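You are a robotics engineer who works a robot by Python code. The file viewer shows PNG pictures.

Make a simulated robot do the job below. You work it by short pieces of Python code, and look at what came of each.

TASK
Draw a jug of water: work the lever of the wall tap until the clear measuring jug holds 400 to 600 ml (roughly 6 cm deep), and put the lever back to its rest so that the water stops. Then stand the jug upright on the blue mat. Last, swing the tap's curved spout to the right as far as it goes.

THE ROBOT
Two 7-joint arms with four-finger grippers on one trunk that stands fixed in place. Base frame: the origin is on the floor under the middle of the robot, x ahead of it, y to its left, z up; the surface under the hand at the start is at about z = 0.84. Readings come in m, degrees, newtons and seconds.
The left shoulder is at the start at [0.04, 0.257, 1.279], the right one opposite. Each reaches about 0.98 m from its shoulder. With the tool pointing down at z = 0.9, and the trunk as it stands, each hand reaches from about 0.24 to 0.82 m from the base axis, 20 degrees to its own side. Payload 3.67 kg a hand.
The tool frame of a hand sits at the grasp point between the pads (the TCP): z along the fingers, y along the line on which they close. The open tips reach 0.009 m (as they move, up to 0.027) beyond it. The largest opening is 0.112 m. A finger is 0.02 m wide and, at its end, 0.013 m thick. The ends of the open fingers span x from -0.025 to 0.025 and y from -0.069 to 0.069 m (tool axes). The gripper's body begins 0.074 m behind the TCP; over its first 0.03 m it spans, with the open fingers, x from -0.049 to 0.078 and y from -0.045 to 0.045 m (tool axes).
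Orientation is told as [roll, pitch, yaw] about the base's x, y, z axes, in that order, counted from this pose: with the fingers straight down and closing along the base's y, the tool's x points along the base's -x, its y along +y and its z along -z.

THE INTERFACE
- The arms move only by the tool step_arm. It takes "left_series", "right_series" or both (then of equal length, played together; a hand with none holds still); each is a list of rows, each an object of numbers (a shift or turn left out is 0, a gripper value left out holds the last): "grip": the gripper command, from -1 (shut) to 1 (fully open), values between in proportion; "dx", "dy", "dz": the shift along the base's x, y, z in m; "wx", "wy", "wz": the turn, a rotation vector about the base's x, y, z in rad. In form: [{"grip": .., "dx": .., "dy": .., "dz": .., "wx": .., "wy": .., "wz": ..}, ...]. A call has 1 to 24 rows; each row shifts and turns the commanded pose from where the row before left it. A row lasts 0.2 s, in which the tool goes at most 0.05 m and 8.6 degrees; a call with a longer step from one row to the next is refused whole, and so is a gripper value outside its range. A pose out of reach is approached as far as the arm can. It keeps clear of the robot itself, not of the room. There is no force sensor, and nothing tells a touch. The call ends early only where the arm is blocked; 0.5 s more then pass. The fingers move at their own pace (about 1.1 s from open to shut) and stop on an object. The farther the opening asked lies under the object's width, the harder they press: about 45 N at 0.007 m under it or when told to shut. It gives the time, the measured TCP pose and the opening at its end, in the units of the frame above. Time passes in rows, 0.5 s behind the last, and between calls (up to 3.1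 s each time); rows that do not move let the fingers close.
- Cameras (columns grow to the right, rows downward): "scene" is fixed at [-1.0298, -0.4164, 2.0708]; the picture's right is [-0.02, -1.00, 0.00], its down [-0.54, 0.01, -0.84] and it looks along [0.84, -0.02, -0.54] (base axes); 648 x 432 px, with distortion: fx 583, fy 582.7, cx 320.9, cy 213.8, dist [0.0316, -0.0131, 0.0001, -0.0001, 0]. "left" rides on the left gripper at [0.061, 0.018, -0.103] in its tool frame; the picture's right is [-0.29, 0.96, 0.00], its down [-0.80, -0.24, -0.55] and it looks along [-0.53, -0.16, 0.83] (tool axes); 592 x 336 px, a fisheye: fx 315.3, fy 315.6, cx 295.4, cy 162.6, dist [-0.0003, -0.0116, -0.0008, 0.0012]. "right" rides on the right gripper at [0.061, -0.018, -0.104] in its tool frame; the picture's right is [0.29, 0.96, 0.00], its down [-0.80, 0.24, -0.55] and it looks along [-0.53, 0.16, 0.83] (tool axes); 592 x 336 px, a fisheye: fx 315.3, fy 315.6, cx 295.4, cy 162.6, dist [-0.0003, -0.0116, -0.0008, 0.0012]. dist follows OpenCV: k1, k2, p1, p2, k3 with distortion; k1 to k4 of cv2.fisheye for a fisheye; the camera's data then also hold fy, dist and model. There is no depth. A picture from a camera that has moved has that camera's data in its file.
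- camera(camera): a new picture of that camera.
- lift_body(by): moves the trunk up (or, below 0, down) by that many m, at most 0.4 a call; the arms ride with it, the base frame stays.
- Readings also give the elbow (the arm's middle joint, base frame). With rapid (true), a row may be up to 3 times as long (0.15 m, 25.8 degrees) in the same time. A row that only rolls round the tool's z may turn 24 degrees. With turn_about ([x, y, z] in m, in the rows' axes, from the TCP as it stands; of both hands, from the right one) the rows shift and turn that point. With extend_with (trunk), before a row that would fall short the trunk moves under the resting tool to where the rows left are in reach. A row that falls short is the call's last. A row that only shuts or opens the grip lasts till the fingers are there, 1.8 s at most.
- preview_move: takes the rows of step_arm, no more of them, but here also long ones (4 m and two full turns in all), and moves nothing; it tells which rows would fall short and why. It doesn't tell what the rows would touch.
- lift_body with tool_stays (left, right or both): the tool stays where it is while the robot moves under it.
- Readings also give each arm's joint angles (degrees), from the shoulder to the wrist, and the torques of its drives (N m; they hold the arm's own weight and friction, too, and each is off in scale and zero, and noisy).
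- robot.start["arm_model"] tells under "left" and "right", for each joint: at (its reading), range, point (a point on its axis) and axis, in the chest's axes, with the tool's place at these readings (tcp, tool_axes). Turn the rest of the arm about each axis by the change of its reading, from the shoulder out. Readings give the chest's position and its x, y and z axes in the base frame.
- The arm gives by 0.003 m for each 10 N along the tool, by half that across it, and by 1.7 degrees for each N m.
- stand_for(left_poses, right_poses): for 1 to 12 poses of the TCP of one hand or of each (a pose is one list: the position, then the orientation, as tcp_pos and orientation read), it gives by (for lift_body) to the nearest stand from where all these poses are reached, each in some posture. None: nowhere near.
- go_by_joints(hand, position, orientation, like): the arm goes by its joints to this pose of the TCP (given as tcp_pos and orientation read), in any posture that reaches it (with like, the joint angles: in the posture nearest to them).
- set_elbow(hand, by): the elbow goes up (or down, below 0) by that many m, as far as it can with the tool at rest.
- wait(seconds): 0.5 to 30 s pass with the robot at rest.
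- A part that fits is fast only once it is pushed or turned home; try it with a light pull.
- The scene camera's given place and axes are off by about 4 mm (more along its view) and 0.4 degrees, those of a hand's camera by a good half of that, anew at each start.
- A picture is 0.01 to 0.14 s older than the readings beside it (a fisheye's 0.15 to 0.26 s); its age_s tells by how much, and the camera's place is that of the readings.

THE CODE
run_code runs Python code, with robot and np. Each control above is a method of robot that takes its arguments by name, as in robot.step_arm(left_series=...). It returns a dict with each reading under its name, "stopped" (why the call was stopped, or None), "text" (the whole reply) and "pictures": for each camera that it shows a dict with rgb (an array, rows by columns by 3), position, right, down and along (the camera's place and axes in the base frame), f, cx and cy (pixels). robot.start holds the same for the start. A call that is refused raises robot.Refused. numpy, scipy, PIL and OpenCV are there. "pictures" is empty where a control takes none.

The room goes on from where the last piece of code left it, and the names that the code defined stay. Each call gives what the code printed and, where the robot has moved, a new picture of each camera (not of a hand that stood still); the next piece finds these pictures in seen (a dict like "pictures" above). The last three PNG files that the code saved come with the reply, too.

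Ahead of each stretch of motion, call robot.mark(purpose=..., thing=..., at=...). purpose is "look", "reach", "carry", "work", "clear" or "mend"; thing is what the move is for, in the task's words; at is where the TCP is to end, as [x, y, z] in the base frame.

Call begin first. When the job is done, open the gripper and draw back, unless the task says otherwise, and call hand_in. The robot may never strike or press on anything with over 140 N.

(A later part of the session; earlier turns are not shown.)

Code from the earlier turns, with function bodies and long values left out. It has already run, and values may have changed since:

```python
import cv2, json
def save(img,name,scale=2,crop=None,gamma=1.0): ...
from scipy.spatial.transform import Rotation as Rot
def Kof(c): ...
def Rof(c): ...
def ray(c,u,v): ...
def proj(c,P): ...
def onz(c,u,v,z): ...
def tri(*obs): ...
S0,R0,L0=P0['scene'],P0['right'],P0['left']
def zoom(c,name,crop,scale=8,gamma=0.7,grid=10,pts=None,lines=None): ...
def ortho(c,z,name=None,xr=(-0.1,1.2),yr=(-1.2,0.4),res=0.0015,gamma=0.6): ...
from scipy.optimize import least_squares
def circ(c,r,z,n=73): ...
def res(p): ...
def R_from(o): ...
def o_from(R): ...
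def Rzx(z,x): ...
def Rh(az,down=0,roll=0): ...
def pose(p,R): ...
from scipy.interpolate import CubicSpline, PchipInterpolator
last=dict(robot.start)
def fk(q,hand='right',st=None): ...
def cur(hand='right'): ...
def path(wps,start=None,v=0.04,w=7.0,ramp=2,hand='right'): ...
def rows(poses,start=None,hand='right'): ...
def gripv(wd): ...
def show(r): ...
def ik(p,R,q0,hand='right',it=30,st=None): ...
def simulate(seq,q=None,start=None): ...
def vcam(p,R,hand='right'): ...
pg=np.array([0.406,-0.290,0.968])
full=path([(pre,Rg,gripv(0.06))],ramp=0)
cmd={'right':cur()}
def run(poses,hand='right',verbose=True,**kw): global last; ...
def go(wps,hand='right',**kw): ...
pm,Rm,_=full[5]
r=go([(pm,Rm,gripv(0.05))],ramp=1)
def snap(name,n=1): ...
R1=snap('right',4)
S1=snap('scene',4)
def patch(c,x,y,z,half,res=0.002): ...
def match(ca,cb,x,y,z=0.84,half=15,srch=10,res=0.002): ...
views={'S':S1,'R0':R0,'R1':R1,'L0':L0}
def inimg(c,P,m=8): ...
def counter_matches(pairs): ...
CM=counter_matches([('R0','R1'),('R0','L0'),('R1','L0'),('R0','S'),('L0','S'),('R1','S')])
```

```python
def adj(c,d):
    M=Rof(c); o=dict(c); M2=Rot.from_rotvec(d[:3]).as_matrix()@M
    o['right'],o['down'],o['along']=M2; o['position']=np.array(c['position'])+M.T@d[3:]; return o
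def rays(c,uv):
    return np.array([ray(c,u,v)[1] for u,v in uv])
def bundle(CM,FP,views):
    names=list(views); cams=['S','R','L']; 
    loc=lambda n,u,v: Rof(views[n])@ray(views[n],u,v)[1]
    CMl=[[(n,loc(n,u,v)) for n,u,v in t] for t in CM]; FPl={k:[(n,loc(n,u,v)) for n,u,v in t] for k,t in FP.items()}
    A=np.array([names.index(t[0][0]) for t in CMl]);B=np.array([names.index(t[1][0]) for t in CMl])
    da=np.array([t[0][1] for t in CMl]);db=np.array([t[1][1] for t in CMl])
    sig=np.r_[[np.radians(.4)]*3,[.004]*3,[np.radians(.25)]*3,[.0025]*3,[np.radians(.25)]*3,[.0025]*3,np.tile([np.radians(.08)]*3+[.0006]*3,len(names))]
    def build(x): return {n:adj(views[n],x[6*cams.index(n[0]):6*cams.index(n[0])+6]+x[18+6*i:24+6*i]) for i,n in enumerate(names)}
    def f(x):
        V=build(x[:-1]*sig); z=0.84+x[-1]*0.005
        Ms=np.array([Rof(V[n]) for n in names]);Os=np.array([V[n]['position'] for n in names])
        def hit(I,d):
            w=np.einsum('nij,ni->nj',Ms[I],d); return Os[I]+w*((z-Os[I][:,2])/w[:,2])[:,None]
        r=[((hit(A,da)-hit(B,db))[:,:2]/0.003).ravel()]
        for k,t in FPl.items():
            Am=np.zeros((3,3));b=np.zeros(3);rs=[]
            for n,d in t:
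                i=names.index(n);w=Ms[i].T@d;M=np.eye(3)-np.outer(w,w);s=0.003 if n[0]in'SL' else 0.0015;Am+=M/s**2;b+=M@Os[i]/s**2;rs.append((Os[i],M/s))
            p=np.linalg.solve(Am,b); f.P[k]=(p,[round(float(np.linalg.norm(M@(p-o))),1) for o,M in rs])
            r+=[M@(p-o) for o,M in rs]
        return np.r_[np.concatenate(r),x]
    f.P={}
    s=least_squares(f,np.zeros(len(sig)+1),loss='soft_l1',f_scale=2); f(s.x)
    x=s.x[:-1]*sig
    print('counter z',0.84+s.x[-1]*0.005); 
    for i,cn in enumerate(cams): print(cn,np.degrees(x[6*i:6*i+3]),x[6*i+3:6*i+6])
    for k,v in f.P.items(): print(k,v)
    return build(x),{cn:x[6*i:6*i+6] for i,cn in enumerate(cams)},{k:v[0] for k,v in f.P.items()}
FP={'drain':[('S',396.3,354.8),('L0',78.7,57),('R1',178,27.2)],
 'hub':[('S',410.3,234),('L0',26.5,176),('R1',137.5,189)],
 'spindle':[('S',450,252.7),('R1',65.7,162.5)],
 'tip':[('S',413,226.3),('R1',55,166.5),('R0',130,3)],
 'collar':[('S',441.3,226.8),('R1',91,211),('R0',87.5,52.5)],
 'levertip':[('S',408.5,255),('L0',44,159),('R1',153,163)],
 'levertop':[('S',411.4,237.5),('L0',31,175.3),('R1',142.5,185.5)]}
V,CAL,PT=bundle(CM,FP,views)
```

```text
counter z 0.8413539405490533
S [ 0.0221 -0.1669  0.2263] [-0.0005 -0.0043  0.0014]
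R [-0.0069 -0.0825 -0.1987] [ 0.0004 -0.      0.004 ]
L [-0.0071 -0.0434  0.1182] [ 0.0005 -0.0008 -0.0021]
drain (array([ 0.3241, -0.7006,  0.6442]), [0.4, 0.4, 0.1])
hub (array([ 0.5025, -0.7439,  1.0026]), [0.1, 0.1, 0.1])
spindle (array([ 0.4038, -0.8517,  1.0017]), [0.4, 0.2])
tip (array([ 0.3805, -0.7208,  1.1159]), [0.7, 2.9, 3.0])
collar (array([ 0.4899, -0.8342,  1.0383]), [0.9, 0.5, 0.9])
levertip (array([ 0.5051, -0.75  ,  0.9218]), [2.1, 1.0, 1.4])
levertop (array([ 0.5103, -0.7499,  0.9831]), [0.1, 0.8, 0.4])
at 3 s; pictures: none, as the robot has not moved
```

```python
hub=PT['hub']; rgt=PT['spindle']-hub; rgt[2]=0; rgt/=np.linalg.norm(rgt); nrm=np.array([rgt[1],-rgt[0],0]); print(rgt,nrm,np.degrees(np.arctan2(nrm[1],nrm[0])))
# wall direction from counter/wall line
W=np.array([onz(V['R1'],44,130.5,.841),onz(V['R1'],146,171.5,.841),onz(V['L0'],2,137,.841),onz(V['L0'],92,187.5,.841),onz(V['S'],395,243.6,.841),onz(V['S'],455,274.3,.841)])
print(W); u_=np.linalg.svd(W-W.mean(0))[2][0]; print('wall dir',u_, 'b',W@nrm)
# spout plane
obsS={'R1':[(52,170),(45,180),(38,192),(30,205),(23,220),(18,235),(16.5,250),(17,265),(22,281),(34,289),(48,281),(57,267),(68,248),(79,230),(88,215)],
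'S':[(413.3,225),(414,215),(416.5,204),(421.5,194),(427,186.5),(433,181.5),(439,180),(443.5,184),(445,192),(444,202),(442.5,215)],
'R0':[(120,3),(100,10),(80,21),(60,34.5),(43,50),(30,68),(26,80),(50,72),(65,64),(80,55)]}
def sp(az,c):
    d=np.array([np.cos(az),np.sin(az),0]);m=np.array([-d[1],d[0],0]);out={}
    for n,pts in obsS.items():
        q=[]
        for u,v in pts:
            o,w=ray(V[n],u,v);P=o+w*((c-o)@m)/(w@m);q.append([(P-c)@d,P[2]])
        out[n]=np.array(q)
    return out
def spout(p,n=60):
    c=np.array([p[0],p[1],0]);d=np.array([np.cos(p[2]),np.sin(p[2]),0])
    ctrl=np.array([[0,1.03],[0,1.09],[0,1.14]]+[[p[3+2*i],p[4+2*i]] for i in range(5)])
    t=np.r_[0,np.cumsum(np.linalg.norm(np.diff(ctrl,axis=0),axis=1))]; q=CubicSpline(t,ctrl)(np.linspace(0,t[-1],n))
    return c+q[:,:1]*d+q[:,1:]*[0,0,1]
pin=np.array([.49,-.834,np.radians(135),.012,1.185,.055,1.215,.11,1.20,.148,1.15,.157,1.10])
def f(p):
    C=spout(p,400);r=[]
    for n,pts in obsS.items():
        uv=proj(V[n],C)
        for q in pts: r.append(np.linalg.norm(uv-q,axis=1).min()*(1.5 if n=='S' else 1))
    r+=list(proj(V['S'],C[-1])[0]-[413,226.5])+list(proj(V['R1'],C[-1])[0]-[55,166.5])
    return np.r_[r,(p-pin)*20]
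s=least_squares(f,pin,diff_step=1e-3); print(s.x,np.degrees(s.x[2]),np.round(s.fun,1)); SPp=s.x; C=spout(SPp); print(C[-8:],C[:,2].max())
zoom(V['S'],'a.png',(395,165,495,275),8,lines=[C]);zoom(V['R1'],'b.png',(0,130,170,310),5,0.55,lines=[C]);zoom(V['R0'],'c.png',(0,0,150,130),6,0.6,lines=[C])
```

```text
[-0.6755 -0.7373  0.    ] [-0.7373  0.6755  0.    ] 137.50547959462702
[[ 0.3386 -1.0654  0.841 ]
 [ 0.5511 -0.8549  0.841 ]
 [ 0.3948 -1.0057  0.841 ]
 [ 0.6679 -0.732   0.841 ]
 [ 0.6737 -0.7289  0.841 ]
 [ 0.4955 -0.9071  0.841 ]]
wall dir [ 0.706   0.7082 -0.    ] b [-0.9694 -0.9839 -0.9704 -0.9869 -0.9891 -0.9782]
[ 0.4894 -0.8336  2.3447  0.0345  1.2217  0.0611  1.2302  0.1313  1.2131  0.1627  1.1041  0.1613  1.1174] 134.34217836561882 [ 0.9  0.9  0.5  1.2  1.1  0.6  1.1  1.2  1.1  0.7  1.6  0.4  0.4  0.1  0.2  2.2  0.3  1.1  0.3  0.4  0.7  0.1  0.4  0.7  0.3  0.9  2.   0.6  0.6  0.3  0.5
  0.1  2.1  0.5  0.2  0.5 -1.4  0.   0.4  0.4 -0.   0.  -0.2  0.4  0.7  0.1  0.3  0.4  0.3  0.3 -0.9  0.1  0.3]
[[ 0.376  -0.7176  1.1135]
 [ 0.3755 -0.7171  1.1075]
 [ 0.3753 -0.7169  1.1032]
 [ 0.3752 -0.7168  1.1009]
 [ 0.3753 -0.7169  1.1009]
 [ 0.3756 -0.7172  1.1035]
 [ 0.376  -0.7177  1.1089]
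 [ 0.3766 -0.7182  1.1174]] 1.2328750671371598
at 3 s; pictures: a.png, b.png, c.png
```

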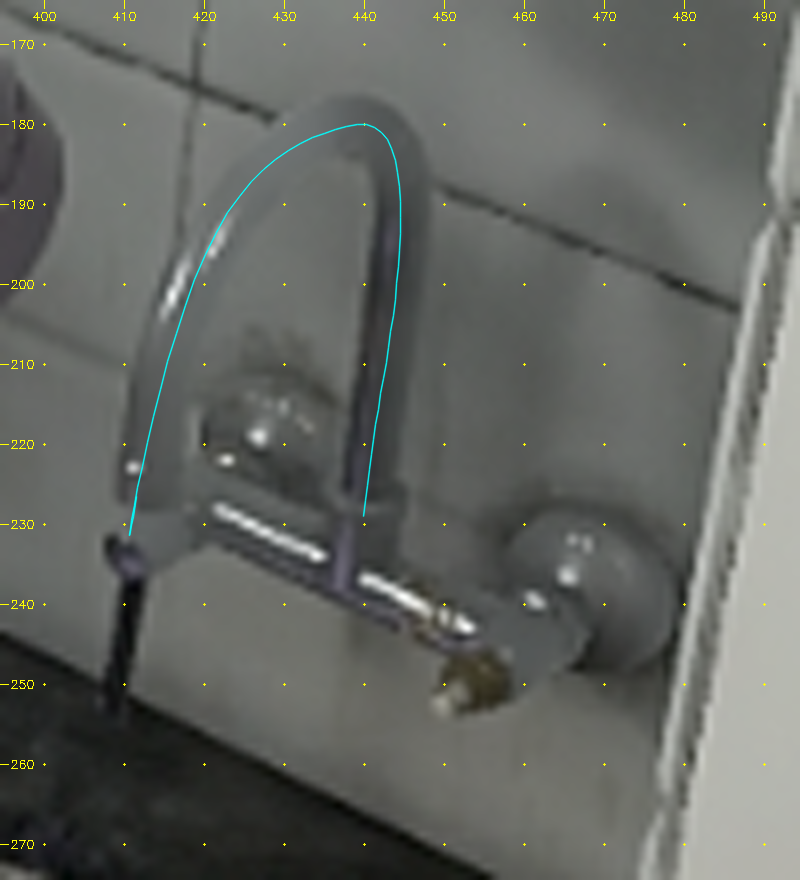

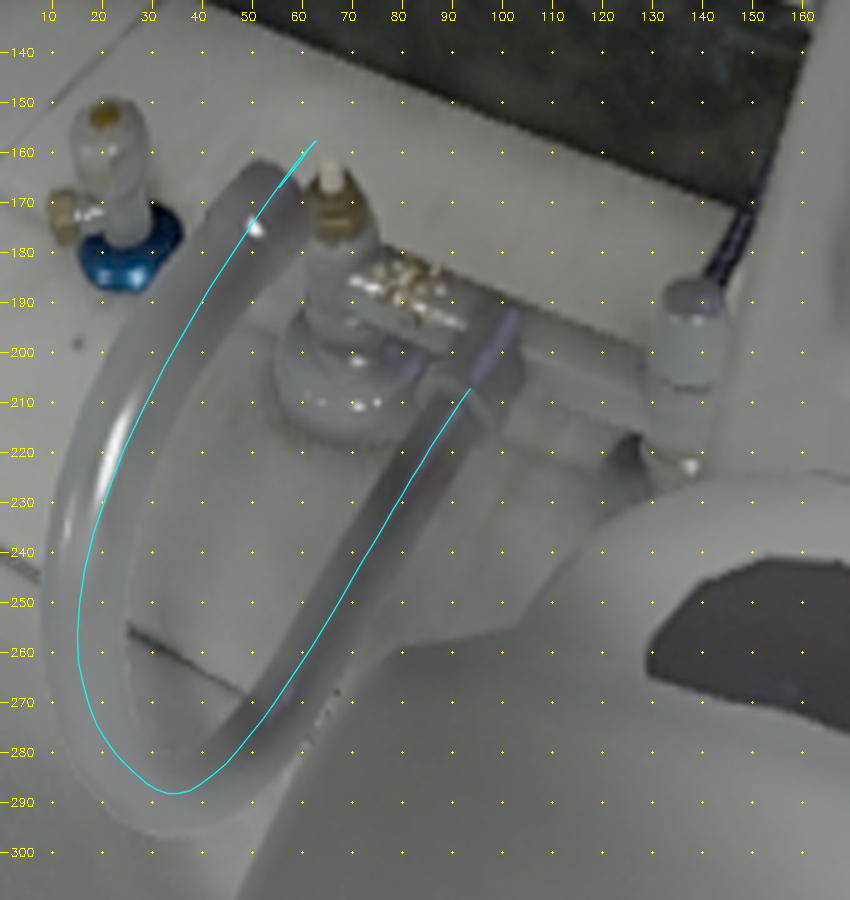

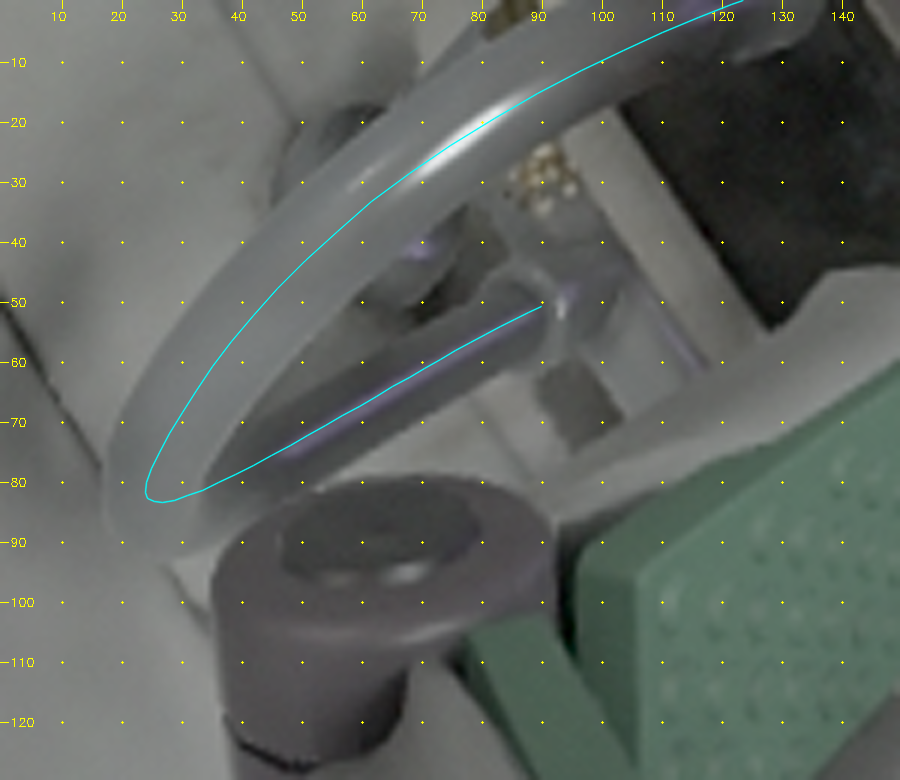

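```python
rgt=np.array([-.7071,-.7071,0]);nrm=np.array([-.7071,.7071,0]);up=np.array([0,0,1.])
ab=lambda p:np.array([np.dot(p,rgt),np.dot(p,nrm),p[2]])
AB=lambda a,b,z:a*rgt+b*nrm+z*up
ring={'S':[(385.5,351),(389,346.5),(396,345),(404,348),(408.5,354.5)],'R1':[(162,28),(165,18),(175,13.3),(186,18),(191,28),(187,39),(177,43),(166,38)],'L0':[(68.5,56),(70,50),(76,47.3),(82,50),(85,57),(71,65),(78,69)]}
def f(p): return [np.hypot(*(onz(V[n],u,v,p[2])[:2]-p[:2]))-p[3] for n in ring for u,v in ring[n]]
s=least_squares(f,[.324,-.7,.655,.035]);print('drain ring',s.x,ab(s.x[:3]),np.round(s.fun,3))
zf=s.x[2]+0.003
for n,pts in {'S':[(400,318.5),(420,330),(440,342),(358,329),(372,318),(383,315)],'R1':[(121,10),(118,45),(132,68),(160,77)]}.items():
    print(n,[np.round(ab(onz(V[n],u,v,zf)),3).tolist() for u,v in pts])
print('rim',[np.round(ab(onz(V['S'],u,v,.841)),3).tolist() for u,v in [(340,323.5),(375,345.5),(440,353),(460,335),(345,286),(365,272),(420,279),(450,296)]])
for k in PT: print(k,ab(PT[k]))
print('tip',ab(np.array([.378,-.721,1.113])))
obs_top=[(V['R0'],[(403,53),(401,45),(395,34),(386,27),(345,82),(355,88),(367,90),(380,88),(390,82)]),
 (V['L0'],[(113,110),(122,107),(130,99),(134,88),(133,73),(128,61),(120,52)]),(V['R1'],[(310,66.5),(320,71.5),(335,74),(350,72.5),(365,65.5),(378,54),(386,38),(388,27)]),
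 (V['S'],[(286,269),(295,270),(305,268.5),(311,265),(279,265)])]
obs_bot=[(V['R0'],[(329,38),(333,26),(342,18),(353,15.5),(363,17.5)]),
 (V['L0'],[(132,34.5),(141,33),(150,37),(157,45),(161,56),(160,65)]),
 (V['S'],[(281,295),(284,300),(290,303.3),(297,304),(304,303),(310,299.5),(312.5,295)])]
s=least_squares(res,[0.4,-0.37,0.06,0.98,0.05]); print(s.x,np.round(s.fun,3)); jp=s.x
print('handle tip',tri((V['S'],267.5,286.5),(V['L0'],174,45)))
for n,pts in {'R0':[(414.5,73),(409,81.5),(402,60),(396,77)],'R1':[(413,14),(388,21.5),(388,3)]}.items(): print(n,[np.round(onz(V[n],u,v,jp[3]-0.004),4).tolist() for u,v in pts])
Ls=[circ(jp,jp[2],jp[3]),circ(jp,jp[4],0.84)]
zoom(V['R1'],'c.png',(265,0,425,90),7,0.55,lines=Ls)
```

```text
drain ring [ 0.3242 -0.7025  0.6517  0.0361] [ 0.2675 -0.726   0.6517] [ 0.001  0.001  0.001 -0.001  0.002  0.     0.002 -0.    -0.001  0.001  0.001 -0.    -0.    -0.002  0.001 -0.001 -0.    -0.001 -0.002 -0.001]
S [[0.178, -0.862, 0.655], [0.261, -0.864, 0.655], [0.342, -0.865, 0.655], [0.106, -0.72, 0.655], [0.106, -0.796, 0.655], [0.124, -0.835, 0.655]]
R1 [[0.422, -0.718, 0.655], [0.413, -0.808, 0.655], [0.362, -0.858, 0.655], [0.28, -0.858, 0.655]]
rim [[0.172, -0.549, 0.841], [0.305, -0.552, 0.841], [0.455, -0.658, 0.841], [0.457, -0.759, 0.841], [0.067, -0.69, 0.841], [0.067, -0.791, 0.841], [0.221, -0.89, 0.841], [0.34, -0.886, 0.841]]
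drain [ 0.2662 -0.7246  0.6442]
hub [ 0.1707 -0.8813  1.0026]
spindle [ 0.3168 -0.8877  1.0017]
tip [ 0.2406 -0.7787  1.1159]
collar [ 0.2434 -0.9363  1.0383]
levertip [ 0.1732 -0.8875  0.9218]
levertop [ 0.1695 -0.8911  0.9831]
tip [ 0.2425 -0.7771  1.113 ]
[ 0.4022 -0.3784  0.0593  0.987   0.0489] [ 0.001 -0.    -0.    -0.001 -0.001 -0.001 -0.001  0.     0.    -0.    -0.001 -0.001 -0.001 -0.001 -0.     0.    -0.001 -0.     0.     0.001  0.001  0.001
  0.001  0.001  0.002 -0.    -0.    -0.001  0.002  0.001  0.001  0.002  0.002  0.002  0.003  0.002 -0.001 -0.002 -0.001  0.     0.002 -0.001 -0.003 -0.004
 -0.002 -0.001  0.001]
handle tip (array([ 0.4085, -0.2847,  0.8691]), [0.0009, 0.0009])
R0 [[0.4008, -0.2888, 0.983], [0.4187, -0.2918, 0.983], [0.3876, -0.3201, 0.983], [0.4194, -0.3179, 0.983]]
R1 [[0.419, -0.2873, 0.983], [0.4188, -0.3193, 0.983], [0.3978, -0.3123, 0.983]]
at 3 s; pictures: c.png
```

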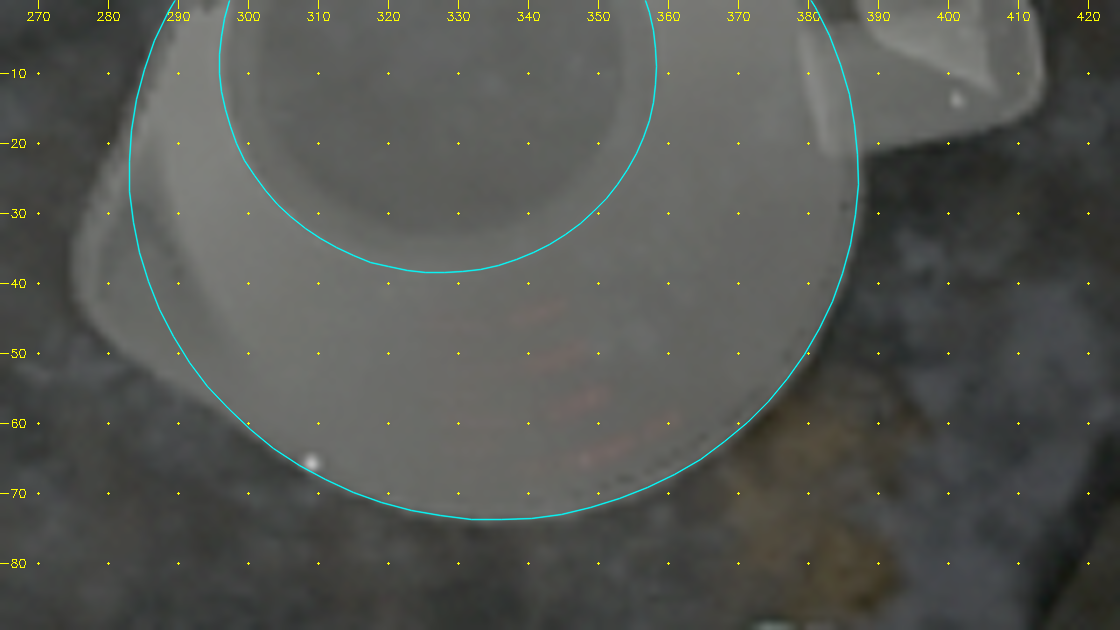

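```python
def prev(seq,start=None,hand='right'):
    r=robot.preview_move(**{hand+'_series':rows([(np.array(p,float),R,None) for p,R in seq],start or cmd.get(hand) or cur(hand),hand)}); return r['text']
jc=np.array([0.4022,-0.3784,0.841]); haz=85.5
def grasp_pose(c,haz,dn=58,ro=180,r=0.094,h=0.112):
    a=np.radians(haz); return np.array(c)+[r*np.cos(a),r*np.sin(a),h],Rh(haz-180,dn,ro)
for ro,hs in ((180,175),(0,130)):
  for dn in (55,60,65):
    g=grasp_pose(jc,haz,dn,ro); sk=grasp_pose(AB(.235,-.79,.657),hs,dn,ro); ov=grasp_pose(AB(.24,-.72,.90),hs,dn,ro); mt=grasp_pose([.70,-.19,.845],175,dn,ro)
    seq=[(g[0]-0.07*g[1][:,2],g[1]),g,(g[0]+[0,0,.05],g[1]),ov,sk,ov,mt]
    print(ro,dn,prev(seq))
    if dn==60: simulate([(str(i),p,R) for i,(p,R) in enumerate(seq)])
L1=snap('left',3)
zoom(S1,'a.png',(120,50,400,220),4,grid=0); zoom(L1,'b.png',(0,0,300,200),4,grid=0)
```

```text
180 55 right hand would fall short: row 4, 5 (row 4: joint 4 at its end (1 is at the shoulder); short by 0.313 m and 67.0 degrees; another posture of the arm reaches the last pose; with extend_with the robot looks for a place from which the rows are in reach)
180 60 right hand would fall short: row 4, 5 (row 4: joint 4 at its end (1 is at the shoulder); short by 0.308 m and 66.0 degrees; another posture of the arm reaches the last pose; with extend_with the robot looks for a place from which the rows are in reach)
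0 [-52. 147.  39. 125.  98. -80. 170.] 0.0002 elbow [ 0.2957 -0.4309  1.4506] wrist [ 0.4212 -0.1395  1.2055]
1 [-57. 145.  33. 124.  89. -75. 171.] 0.0 elbow [ 0.3055 -0.4424  1.4207] wrist [ 0.4184 -0.1743  1.1448]
2 [-51. 142.  35. 127.  93. -80. 168.] 0.0 elbow [ 0.2807 -0.458   1.4423] wrist [ 0.4184 -0.1743  1.1948]
3 [ 10. 143. -78. 122.  37.  20.  69.] 0.0 elbow [-0.0005 -0.4915  1.5408] wrist [ 0.1355 -0.6609  1.2039]
4 [ 22. 101. -88.  91.  38.   9.  57.] 0.0 elbow [ 0.028  -0.6075  1.3145] wrist [ 0.1885 -0.7069  0.9609]
5 [ 11. 143. -78. 122.  36.  20.  70.] 0.0 elbow [-0.0019 -0.4918  1.5403] wrist [ 0.1355 -0.6609  1.2039]
6 [-63. 147.  39. 111.  62. -45.  95.] 0.0001 elbow [ 0.3221 -0.4333  1.3983] wrist [ 0.4961 -0.1721  1.1489]
180 65 right hand would fall short: row 4, 5 (row 4: joint 4 at its end (1 is at the shoulder); short by 0.296 m and 63.0 degrees; another posture of the arm reaches the last pose; with extend_with the robot looks for a place from which the rows are in reach)
0 55 right hand would fall short: row 4, 5, 7 (row 4: joint 4 at its end (1 is at the shoulder); short by 0.205 m and 26.0 degrees; another posture of the arm reaches the last pose; with extend_with the robot looks for a place from which the rows are in reach)
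0 60 right hand would fall short: row 4, 5 (row 4: joint 4 at its end (1 is at the shoulder); short by 0.197 m and 25.0 degrees; another posture of the arm reaches the last pose; with extend_with the robot looks for a place from which the rows are in reach)
0 [-52. 147.  39. 125.  98. -80. -10.] 0.0001 elbow [ 0.2957 -0.4309  1.4506] wrist [ 0.4211 -0.1395  1.2055]
1 [-57. 145.  33. 124.  89. -76.  -9.] 0.0 elbow [ 0.3054 -0.4431  1.42  ] wrist [ 0.4183 -0.1743  1.1448]
2 [-51. 142.  35. 127.  93. -80. -12.] 0.0 elbow [ 0.2806 -0.4586  1.4416] wrist [ 0.4183 -0.1743  1.1948]
3 [ 21. 140. -66. 140.  50. -29. -79.] 0.0 elbow [-0.0381 -0.5038  1.5199] wrist [ 0.2078 -0.522   1.2039]
4 [ 22.  97. -78. 107.  22. -35. -66.] 0.0 elbow [ 0.042  -0.6091  1.2942] wrist [ 0.2608 -0.568   0.9609]
5 [ 23. 140. -67. 140.  51. -30. -80.] 0.0001 elbow [-0.0434 -0.5059  1.5159] wrist [ 0.2078 -0.522   1.2039]
6 [  37.   39.  -46.  111.   29.  -87. -127.] 0.0 elbow [ 0.2297 -0.4591  1.0627] wrist [ 0.4961 -0.1723  1.1489]
0 65 right hand would fall short: row 4 (row 4: joint 4 at its end (1 is at the shoulder); short by 0.174 m and 22.0 degrees; another posture of the arm reaches the last pose; with extend_with the robot looks for a place from which the rows are in reach)
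noise 2.039241769607527
at 3 s; pictures: scene, a.png, b.png
```

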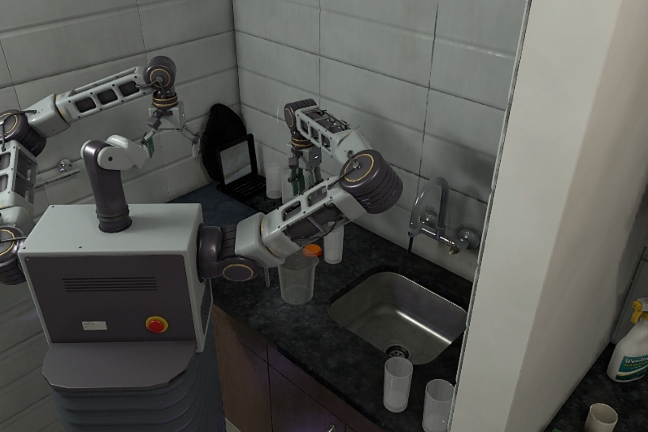

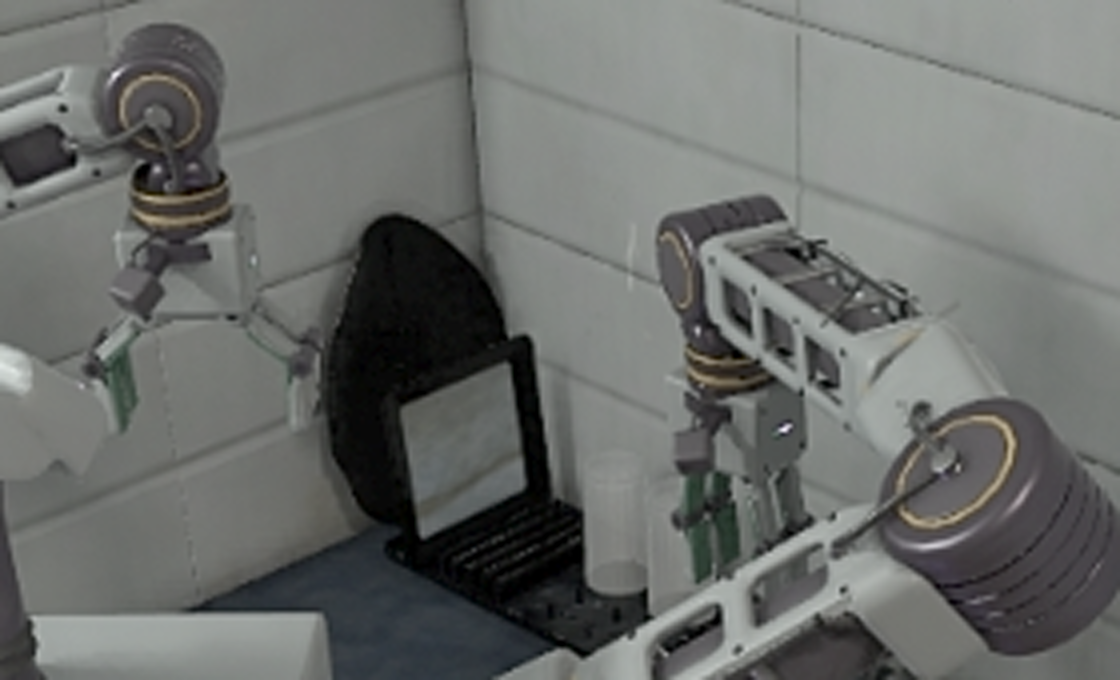

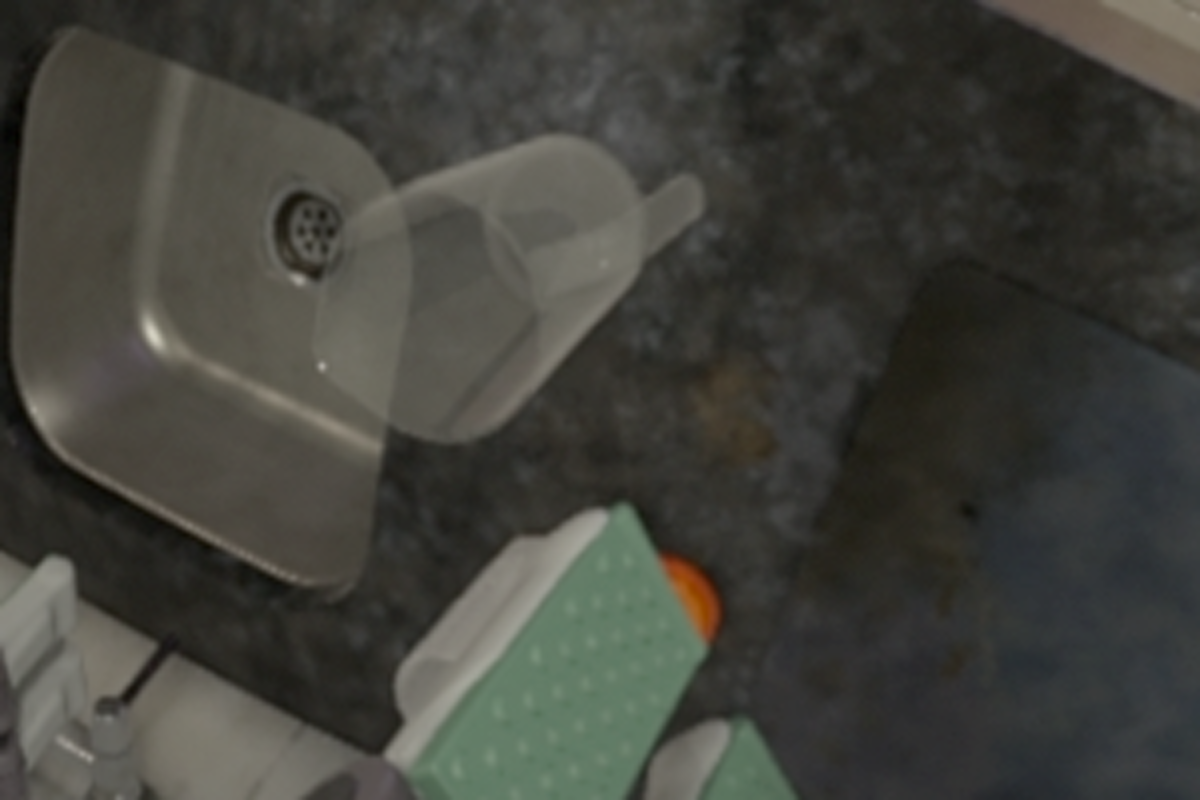

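```python
for ro in (180,0):
  for dn in (55,60):
    g=grasp_pose(jc,haz,dn,ro); sk=grasp_pose(AB(.245,-.785,.657),103,dn,ro); ov=grasp_pose(AB(.24,-.765,.88),100,dn,ro); mt=grasp_pose([.70,-.19,.845],150,dn,ro)
    mid=grasp_pose([.40,-.40,.88],100,dn,ro)
    seq=[(g[0]-0.07*g[1][:,2],g[1]),g,(g[0]+[0,0,.04],g[1]),ov,sk,(sk[0]-0.1*sk[1][:,2],sk[1]),(np.array([0.46,-0.67,0.96]),Rh(-65,20,ro)),(np.array([0.51,-0.75,0.945]),Rh(-65,20,ro)),(np.array([0.46,-0.67,0.96]),Rh(-65,20,ro)),(sk[0]-0.1*sk[1][:,2],sk[1]),sk,ov,mid,mt]
    print(ro,dn,prev(seq))
    if dn==60: simulate([(str(i),p,R) for i,(p,R) in enumerate(seq)])
```

```text
180 55 every row is in reach
180 60 every row is in reach
0 [-52. 147.  39. 125.  98. -80. 170.] 0.0002 elbow [ 0.2957 -0.4309  1.4506] wrist [ 0.4212 -0.1395  1.2055]
1 [-57. 145.  33. 124.  89. -75. 171.] 0.0 elbow [ 0.3055 -0.4424  1.4207] wrist [ 0.4184 -0.1743  1.1448]
2 [-52. 143.  34. 126.  93. -79. 168.] 0.0 elbow [ 0.2857 -0.4544  1.4391] wrist [ 0.4184 -0.1743  1.1848]
3 [  4. 124. -40. 126.  67. -55. 121.] 0.0001 elbow [ 0.0523 -0.5584  1.4629] wrist [ 0.3358 -0.509   1.1838]
4 [-11.  87. -34. 104.  36. -58. 121.] 0.0001 elbow [ 0.0593 -0.6065  1.2405] wrist [ 0.3359 -0.5288  0.9609]
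5 [-10. 103. -35. 121.  44. -60. 131.] 0.0 elbow [ 0.0775 -0.6026  1.3383] wrist [ 0.3247 -0.4801  1.0475]
6 [-13.  90. -24. 113.   2. -82. 122.] 0.0001 elbow [ 0.0663 -0.6079  1.262 ] wrist [ 0.3721 -0.4813  1.0358]
7 [ -5.  78. -21.  96.  -2. -69. 109.] 0.0001 elbow [ 0.0625 -0.5978  1.1941] wrist [ 0.4221 -0.5613  1.0208]
8 [-16.  90. -21. 113.   2. -81. 122.] 0.0 elbow [ 0.0663 -0.6079  1.262 ] wrist [ 0.3721 -0.4813  1.0358]
9 [-13. 104. -33. 121.  44. -59. 132.] 0.0 elbow [ 0.0823 -0.6012  1.3429] wrist [ 0.3246 -0.4801  1.0475]
10 [-16.  87. -29. 104.  36. -58. 121.] 0.0 elbow [ 0.0574 -0.6064  1.2386] wrist [ 0.3359 -0.5288  0.9609]
11 [ -2. 128. -37. 126.  69. -50. 123.] 0.0 elbow [ 0.0713 -0.5439  1.4831] wrist [ 0.3358 -0.509   1.1839]
12 [-49. 134.  31. 136.  79. -80. 160.] 0.0001 elbow [ 0.2533 -0.4961  1.4282] wrist [ 0.3646 -0.1983  1.1839]
13 [-66. 147.  49. 103.  69. -64. 114.] 0.0977 elbow [ 0.3302 -0.4273  1.3868] wrist [ 0.543  -0.1454  1.1971]
0 55 right hand would fall short: row 14 (row 14: joint 1, 2 at its end (1 is at the shoulder); short by 0.122 m and 21.0 degrees; another posture of the arm reaches the last pose; with extend_with the robot looks for a place from which the rows are in reach)
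0 60 right hand would fall short: row 14 (row 14: joint 1, 2 at its end (1 is at the shoulder); short by 0.102 m and 18.0 degrees; another posture of the arm reaches the last pose; with extend_with the robot looks for a place from which the rows are in reach)
0 [-52. 147.  39. 125.  98. -80. -10.] 0.0001 elbow [ 0.2957 -0.4309  1.4506] wrist [ 0.4211 -0.1395  1.2055]
1 [-57. 145.  33. 124.  89. -76.  -9.] 0.0 elbow [ 0.3054 -0.4431  1.42  ] wrist [ 0.4183 -0.1743  1.1448]
2 [-52. 143.  34. 126.  92. -79. -12.] 0.0 elbow [ 0.2857 -0.455   1.4384] wrist [ 0.4183 -0.1743  1.1848]
3 [  4. 125. -40. 126.  67. -54. -59.] 0.0001 elbow [ 0.0538 -0.5572  1.4648] wrist [ 0.3356 -0.5091  1.1839]
4 [-12.  87. -33. 104.  36. -58. -59.] 0.0001 elbow [ 0.059  -0.6065  1.2403] wrist [ 0.3357 -0.5288  0.9609]
5 [-11. 104. -34. 121.  44. -60. -49.] 0.0 elbow [ 0.0796 -0.602   1.3404] wrist [ 0.3245 -0.4801  1.0475]
6 [-15.  90. -21. 113.   2. -82. -58.] 0.0002 elbow [ 0.0664 -0.6079  1.2623] wrist [ 0.372  -0.4813  1.0358]
7 [ -7.  77. -19.  96.  -3. -69. -71.] 0.0001 elbow [ 0.0602 -0.5968  1.1898] wrist [ 0.422  -0.5613  1.0208]
8 [-19.  90. -18. 113.   2. -81. -58.] 0.0 elbow [ 0.0665 -0.6079  1.2624] wrist [ 0.372  -0.4814  1.0358]
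9 [-15. 105. -31. 121.  45. -59. -48.] 0.0 elbow [ 0.0867 -0.5999  1.3471] wrist [ 0.3245 -0.4801  1.0475]
10 [-19.  86. -26. 104.  36. -58. -59.] 0.0 elbow [ 0.056  -0.6063  1.2373] wrist [ 0.3358 -0.5289  0.9609]
11 [ -3. 130. -37. 126.  69. -49. -56.] 0.0 elbow [ 0.0784 -0.538   1.49  ] wrist [ 0.3357 -0.509   1.1839]
12 [-47. 136.  29. 136.  80. -78. -19.] 0.0001 elbow [ 0.255  -0.4872  1.4394] wrist [ 0.3644 -0.1983  1.1839]
13 [-66. 147.  49. 103.  69. -64. -66.] 0.0975 elbow [ 0.3302 -0.4273  1.3868] wrist [ 0.5429 -0.1454  1.197 ]
at 3 s; pictures: scene
```

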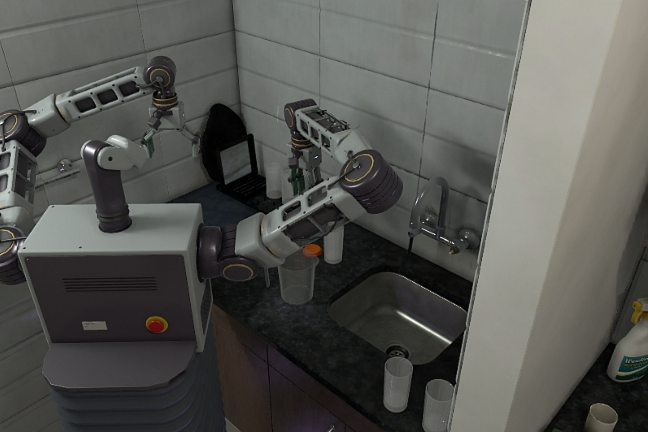

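```python
DN=58
pg,Rg=grasp_pose(jc,haz,DN,180); pre=pg-0.065*Rg[:,2]; print(pg,pre)
ps=path([(pre,Rg,None)],cmd['right'],v=0.035,w=7)
print(robot.preview_move(right_series=rows(ps,cmd['right']))['text'])
robot.mark(purpose='reach',thing='measuring jug',at=[float(x) for x in pg])
r=run(ps)
R2=snap('right',3);S2=snap('scene',2);L2=snap('left',2)
zoom(R2,'a.png',(150,0,450,240),4,0.55,grid=20)
zoom(L2,'b.png',(60,0,300,160),5,0.7,grid=20)
```

```text
[ 0.4096 -0.2847  0.953 ] [ 0.4123 -0.2504  1.0081]
every row is in reach
{'stopped': None, 'time': 5.3, 'right_tcp_pos': [0.4104, -0.2493, 1.0118], 'right_orientation': [0.0, -32.1, -94.7], 'right_opening': 0.0496, 'right_joint angles': [-53.8, 146.7, 41.0, 125.7, 96.7, -84.1, 172.0], 'right_joint torques': [21.54, 1.23, 5.42, -1.67, -0.23, -0.77, 0.08], 'right_elbow': [0.3002, -0.4309, 1.4423], 'chest position': [0.0042, -0.0007, 1.2781]}
err [-0.0019  0.0011  0.0037] [-0.0997  0.008  -0.2   ]
noise 1.4323891668797168
noise 1.0973817374124024
noise 2.16685684921972
at 5 s; pictures: scene, right, a.png, b.png
```

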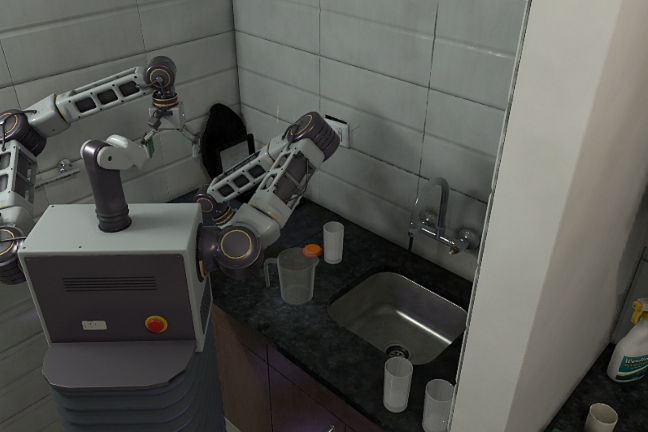

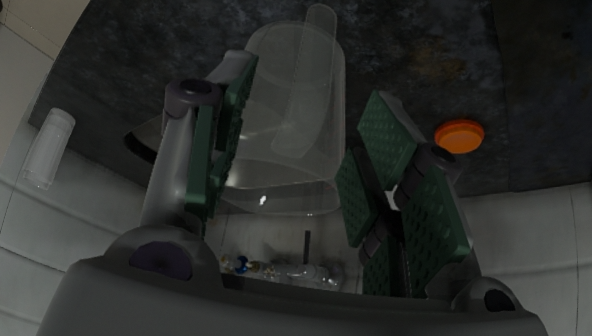

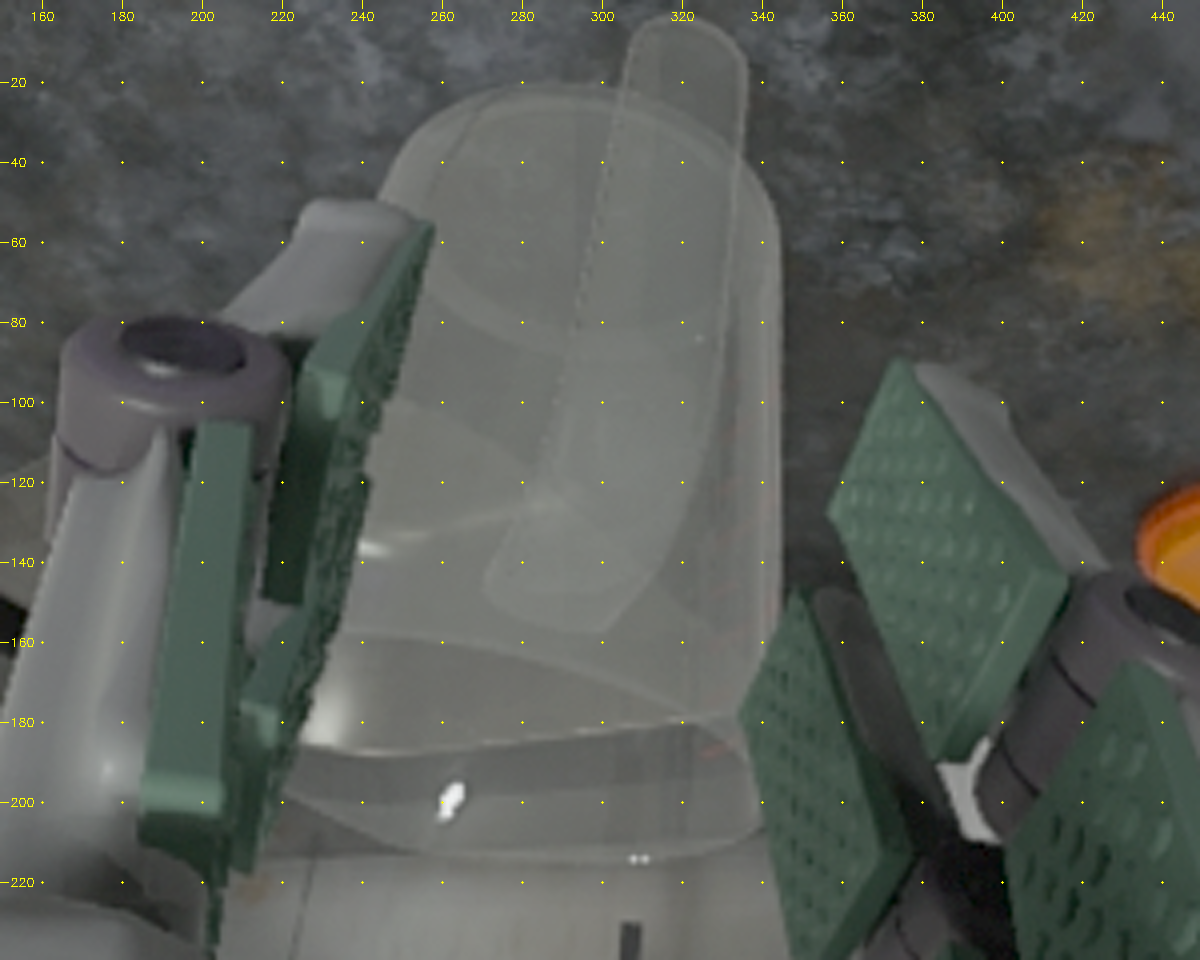

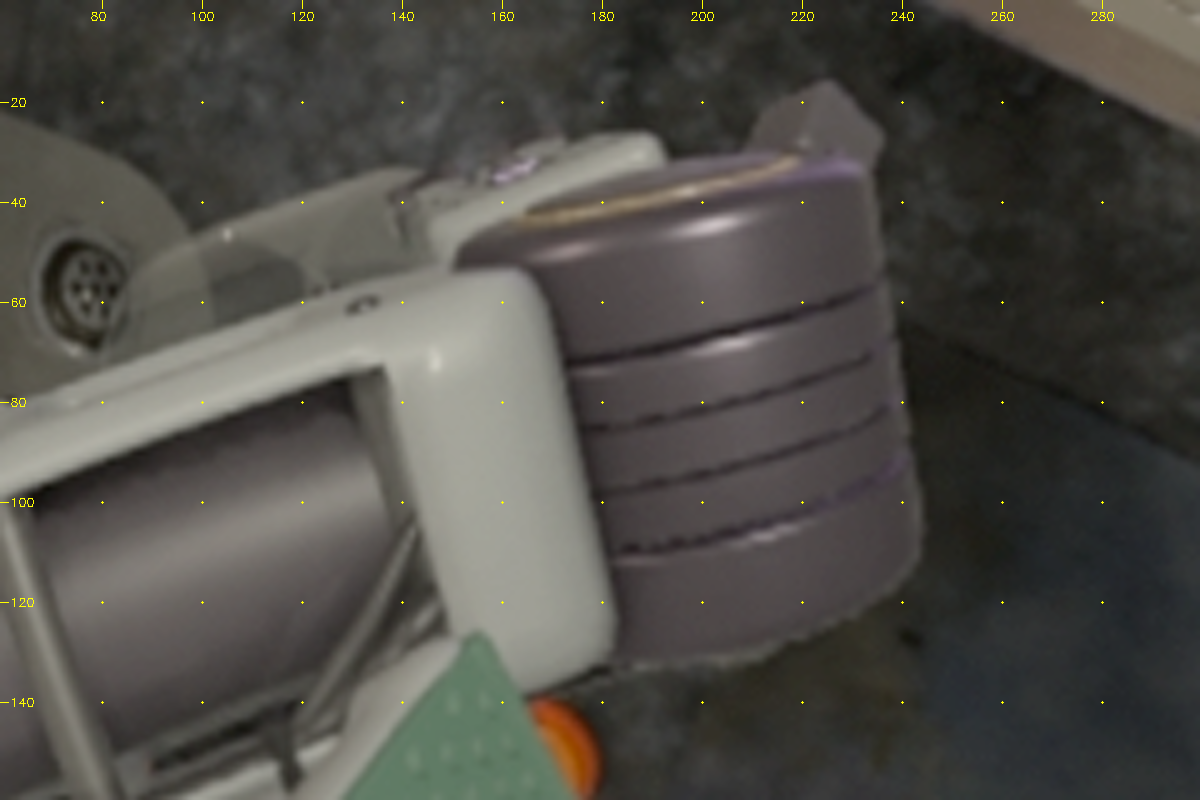

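```python
cal=lambda c,k: adj(c,CAL[k])
views['R2']=R2
CM+=counter_matches([('R2','R0'),('R2','R1'),('R2','L0')])
FP['levertip']=[('S',408.5,255),('L0',44,159),('R2',307,230.5)]
zoom(R2,'c.png',(200,215,360,305),7,0.55)
V,CAL,PT=bundle(CM,FP,views)
s2=cal(S2,'S'); r2=V['R2']
hd=np.array([np.cos(np.radians(haz)),np.sin(np.radians(haz)),0]); ht=np.array([-hd[1],hd[0],0])
HP=lambda r,h,t=0: jc+r*hd+h*up+t*ht
prof=[np.array([HP(r,h,t) for r,h in [(0.057,0.132),(0.088,0.130),(0.092,0.12),(0.097,0.03)]]) for t in(-.01,.01)]
def pads(p,R,wd):
    out=[]
    for sy in(-1,1):
        for x0,x1 in((-.025,-.005),(.005,.025)):
            out.append(np.array([p+R@np.array([x,sy*wd/2,z]) for x,z in[(x0,-.012),(x1,-.012),(x1,.026),(x0,.026),(x0,-.012)]]))
    return out
Ls=[circ(jp,jp[2],jp[3]),circ(jp,jp[4],0.841)]
zoom(s2,'a.png',(250,235,330,310),12,lines=prof+Ls)
zoom(r2,'b.png',(150,0,450,240),4,0.55,grid=20,lines=prof+Ls+pads(*cur(),0.0496))
```

```text
R2 R0 26 [-0.0048 -0.0006] [0.0018 0.0024]
R2 R1 3 [-0.0013  0.002 ] [0.0017 0.0009]
R2 L0 18 [-0.003  -0.0002] [0.0015 0.001 ]
counter z 0.843108119080063
S [-0.0176 -0.1972  0.1986] [-0.0005 -0.0046  0.0024]
R [ 0.1382 -0.0756 -0.1779] [-0.0008 -0.0003  0.0033]
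L [ 0.1061 -0.0447  0.1013] [-0.0007 -0.0005 -0.0027]
drain (array([ 0.3252, -0.7017,  0.6457]), [0.3, 0.5, 0.1])
hub (array([ 0.5025, -0.7447,  1.0044]), [0.1, 0.2, 0.1])
spindle (array([ 0.4036, -0.8522,  1.0035]), [0.4, 0.2])
tip (array([ 0.3803, -0.7214,  1.1175]), [0.8, 3.0, 3.1])
collar (array([ 0.4896, -0.8345,  1.0404]), [0.9, 0.6, 1.0])
levertip (array([ 0.5031, -0.7462,  0.923 ]), [0.8, 1.1, 0.4])
levertop (array([ 0.5103, -0.7508,  0.9849]), [0.1, 0.8, 0.4])
at 5 s; pictures: c.png, a.png, b.png
```

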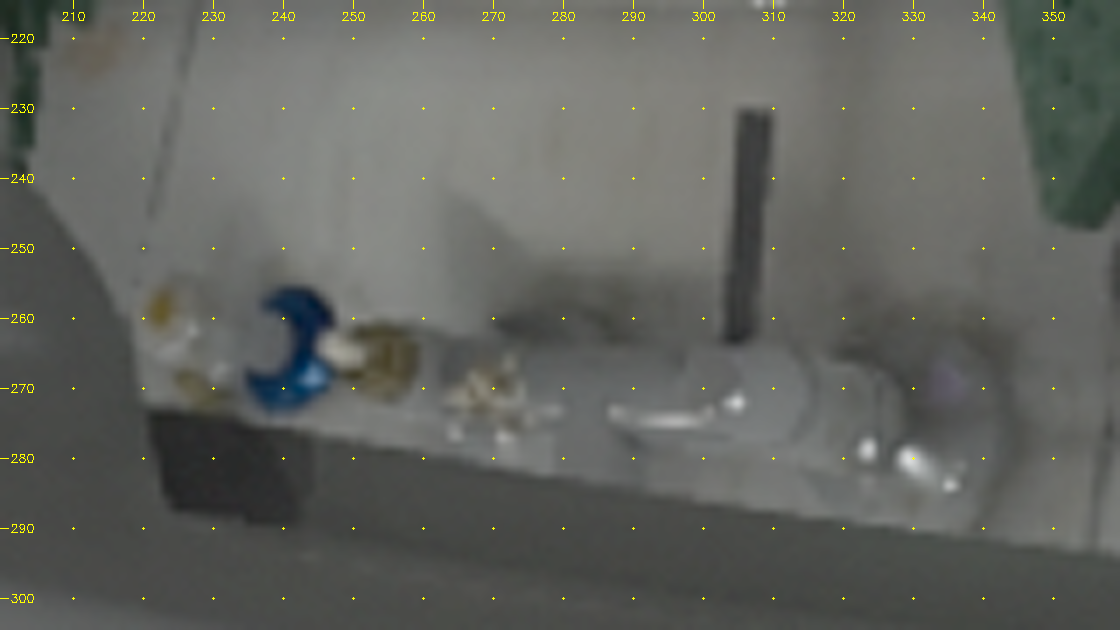

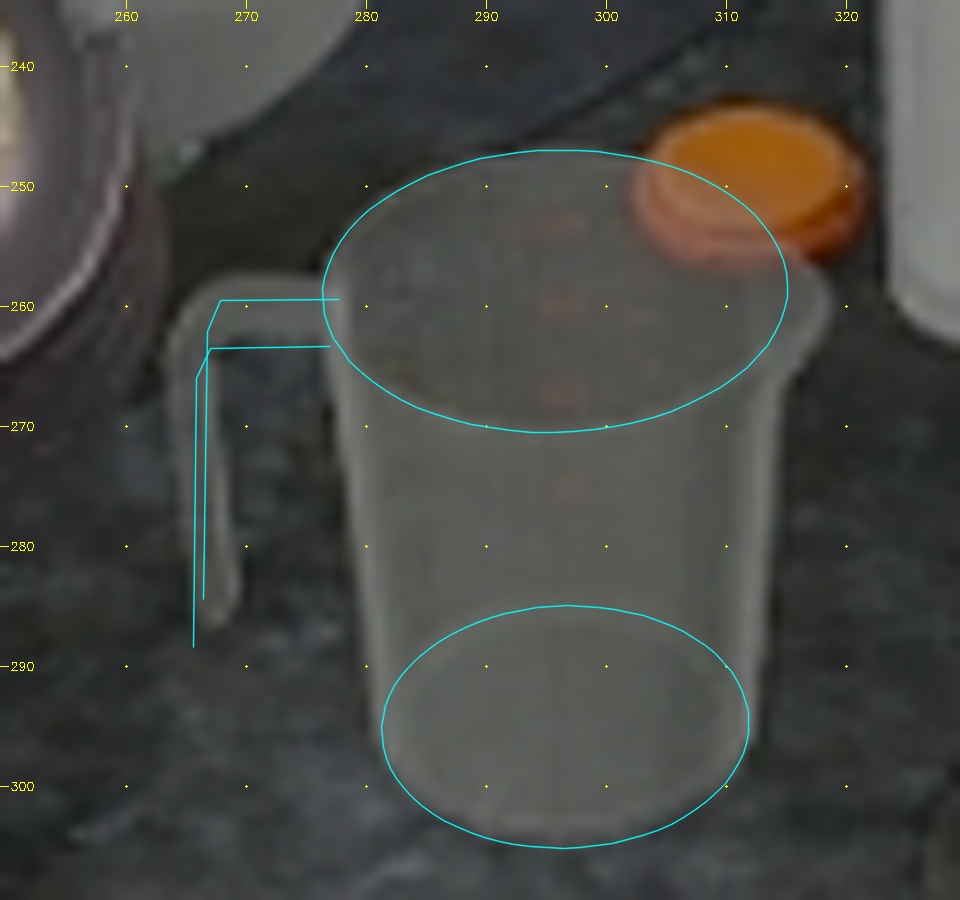

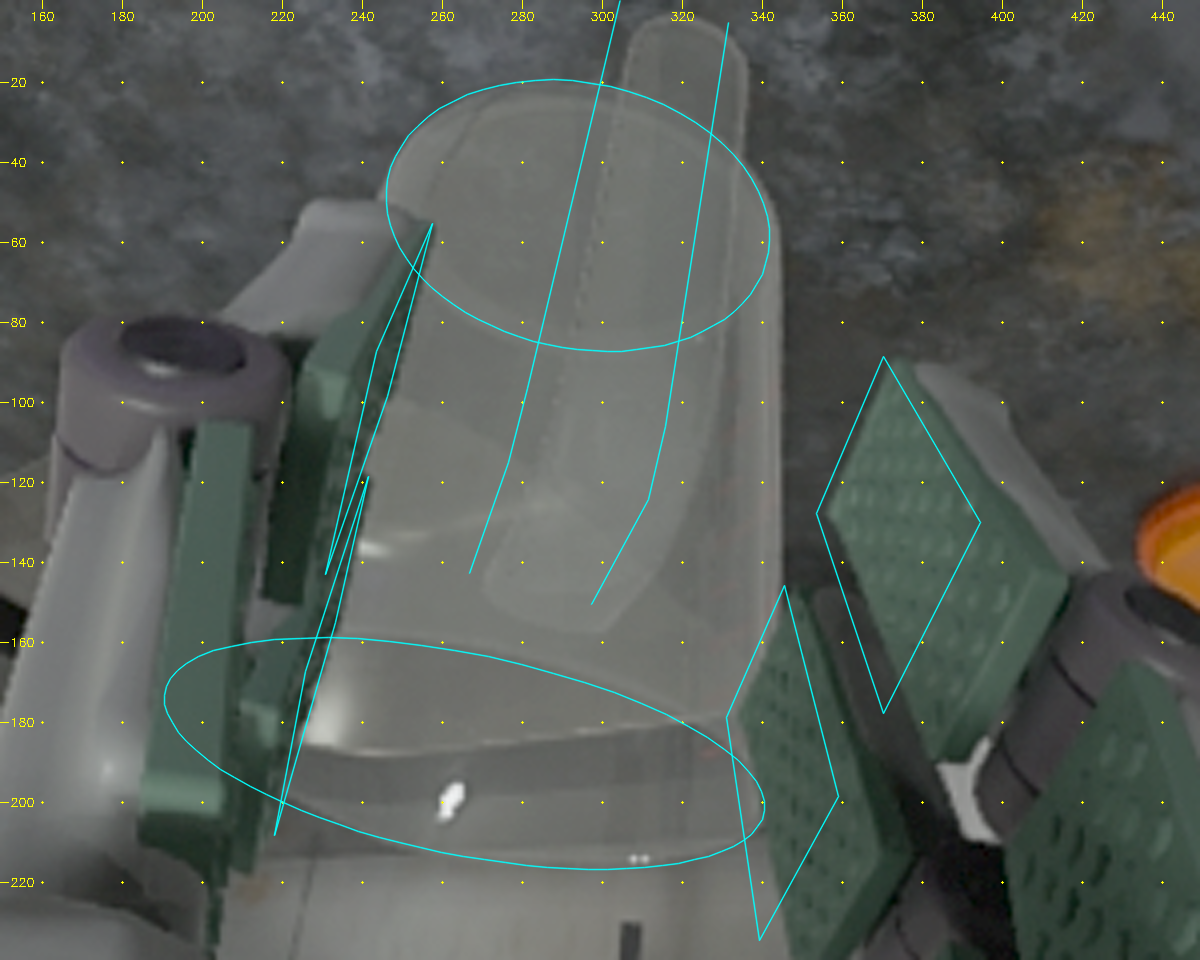

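```python
def sync(hand='right'): cmd[hand]=cur(hand)
def grip(g,hand='right'):
    r=robot.step_arm(**{hand+'_series':[dict(grip=float(g))]}); last.update(r); show(r); return r
jc=np.array([0.4022,-0.3784,0.843]); haz=83.7
pg,_=grasp_pose(jc,haz,DN,180,r=0.095,h=0.112); Rg=Rh(-94.7,DN,180)
sync()
ps=path([(pg,Rg,None)],cmd['right'],v=0.022,ramp=1)
print(robot.preview_move(right_series=rows(ps,cmd['right']))['text'])
robot.mark(purpose='reach',thing='measuring jug',at=[float(x) for x in pg])
r=run(ps)
if not r['stopped']:
    R3a=snap('right',2)
    r=grip(-1)
    R3=snap('right',2);S3=snap('scene',2)
    zoom(R3a,'a.png',(150,0,450,336),3,0.55,grid=20)
    zoom(R3,'b.png',(150,0,450,336),3,0.55,grid=20)
    zoom(cal(S3,'S'),'c.png',(240,225,330,310),10,lines=Ls)
```

```text
every row is in reach
{'stopped': None, 'time': 6.6, 'right_tcp_pos': [0.4124, -0.2843, 0.9554], 'right_orientation': [-0.3, -32.0, -94.6], 'right_opening': 0.0496, 'right_joint angles': [-60.2, 142.7, 37.4, 124.2, 87.3, -81.8, 171.9], 'right_joint torques': [22.24, 1.91, 6.04, -0.41, -0.2, -0.77, 0.16], 'right_elbow': [0.3051, -0.4549, 1.4006], 'chest position': [0.0072, -0.0019, 1.2776]}
err [-0.0002 -0.0003  0.0004] [ 0.0206  0.2536 -0.059 ]
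noise 1.1285556557675425
{'stopped': None, 'time': 7.4, 'right_tcp_pos': [0.4125, -0.2839, 0.9557], 'right_orientation': [-0.3, -31.8, -94.5], 'right_opening': 0.0218, 'right_joint angles': [-60.2, 142.6, 37.4, 124.2, 87.4, -81.6, 171.7], 'right_joint torques': [22.35, 1.86, 5.97, -0.63, -0.22, -0.89, 0.13], 'right_elbow': [0.3018, -0.4539, 1.3997], 'chest position': [0.0071, -0.0018, 1.2776]}
noise 1.1449759386186062
noise 1.0976421008878599
at 7 s; pictures: scene, right, a.png, b.png, c.png
```

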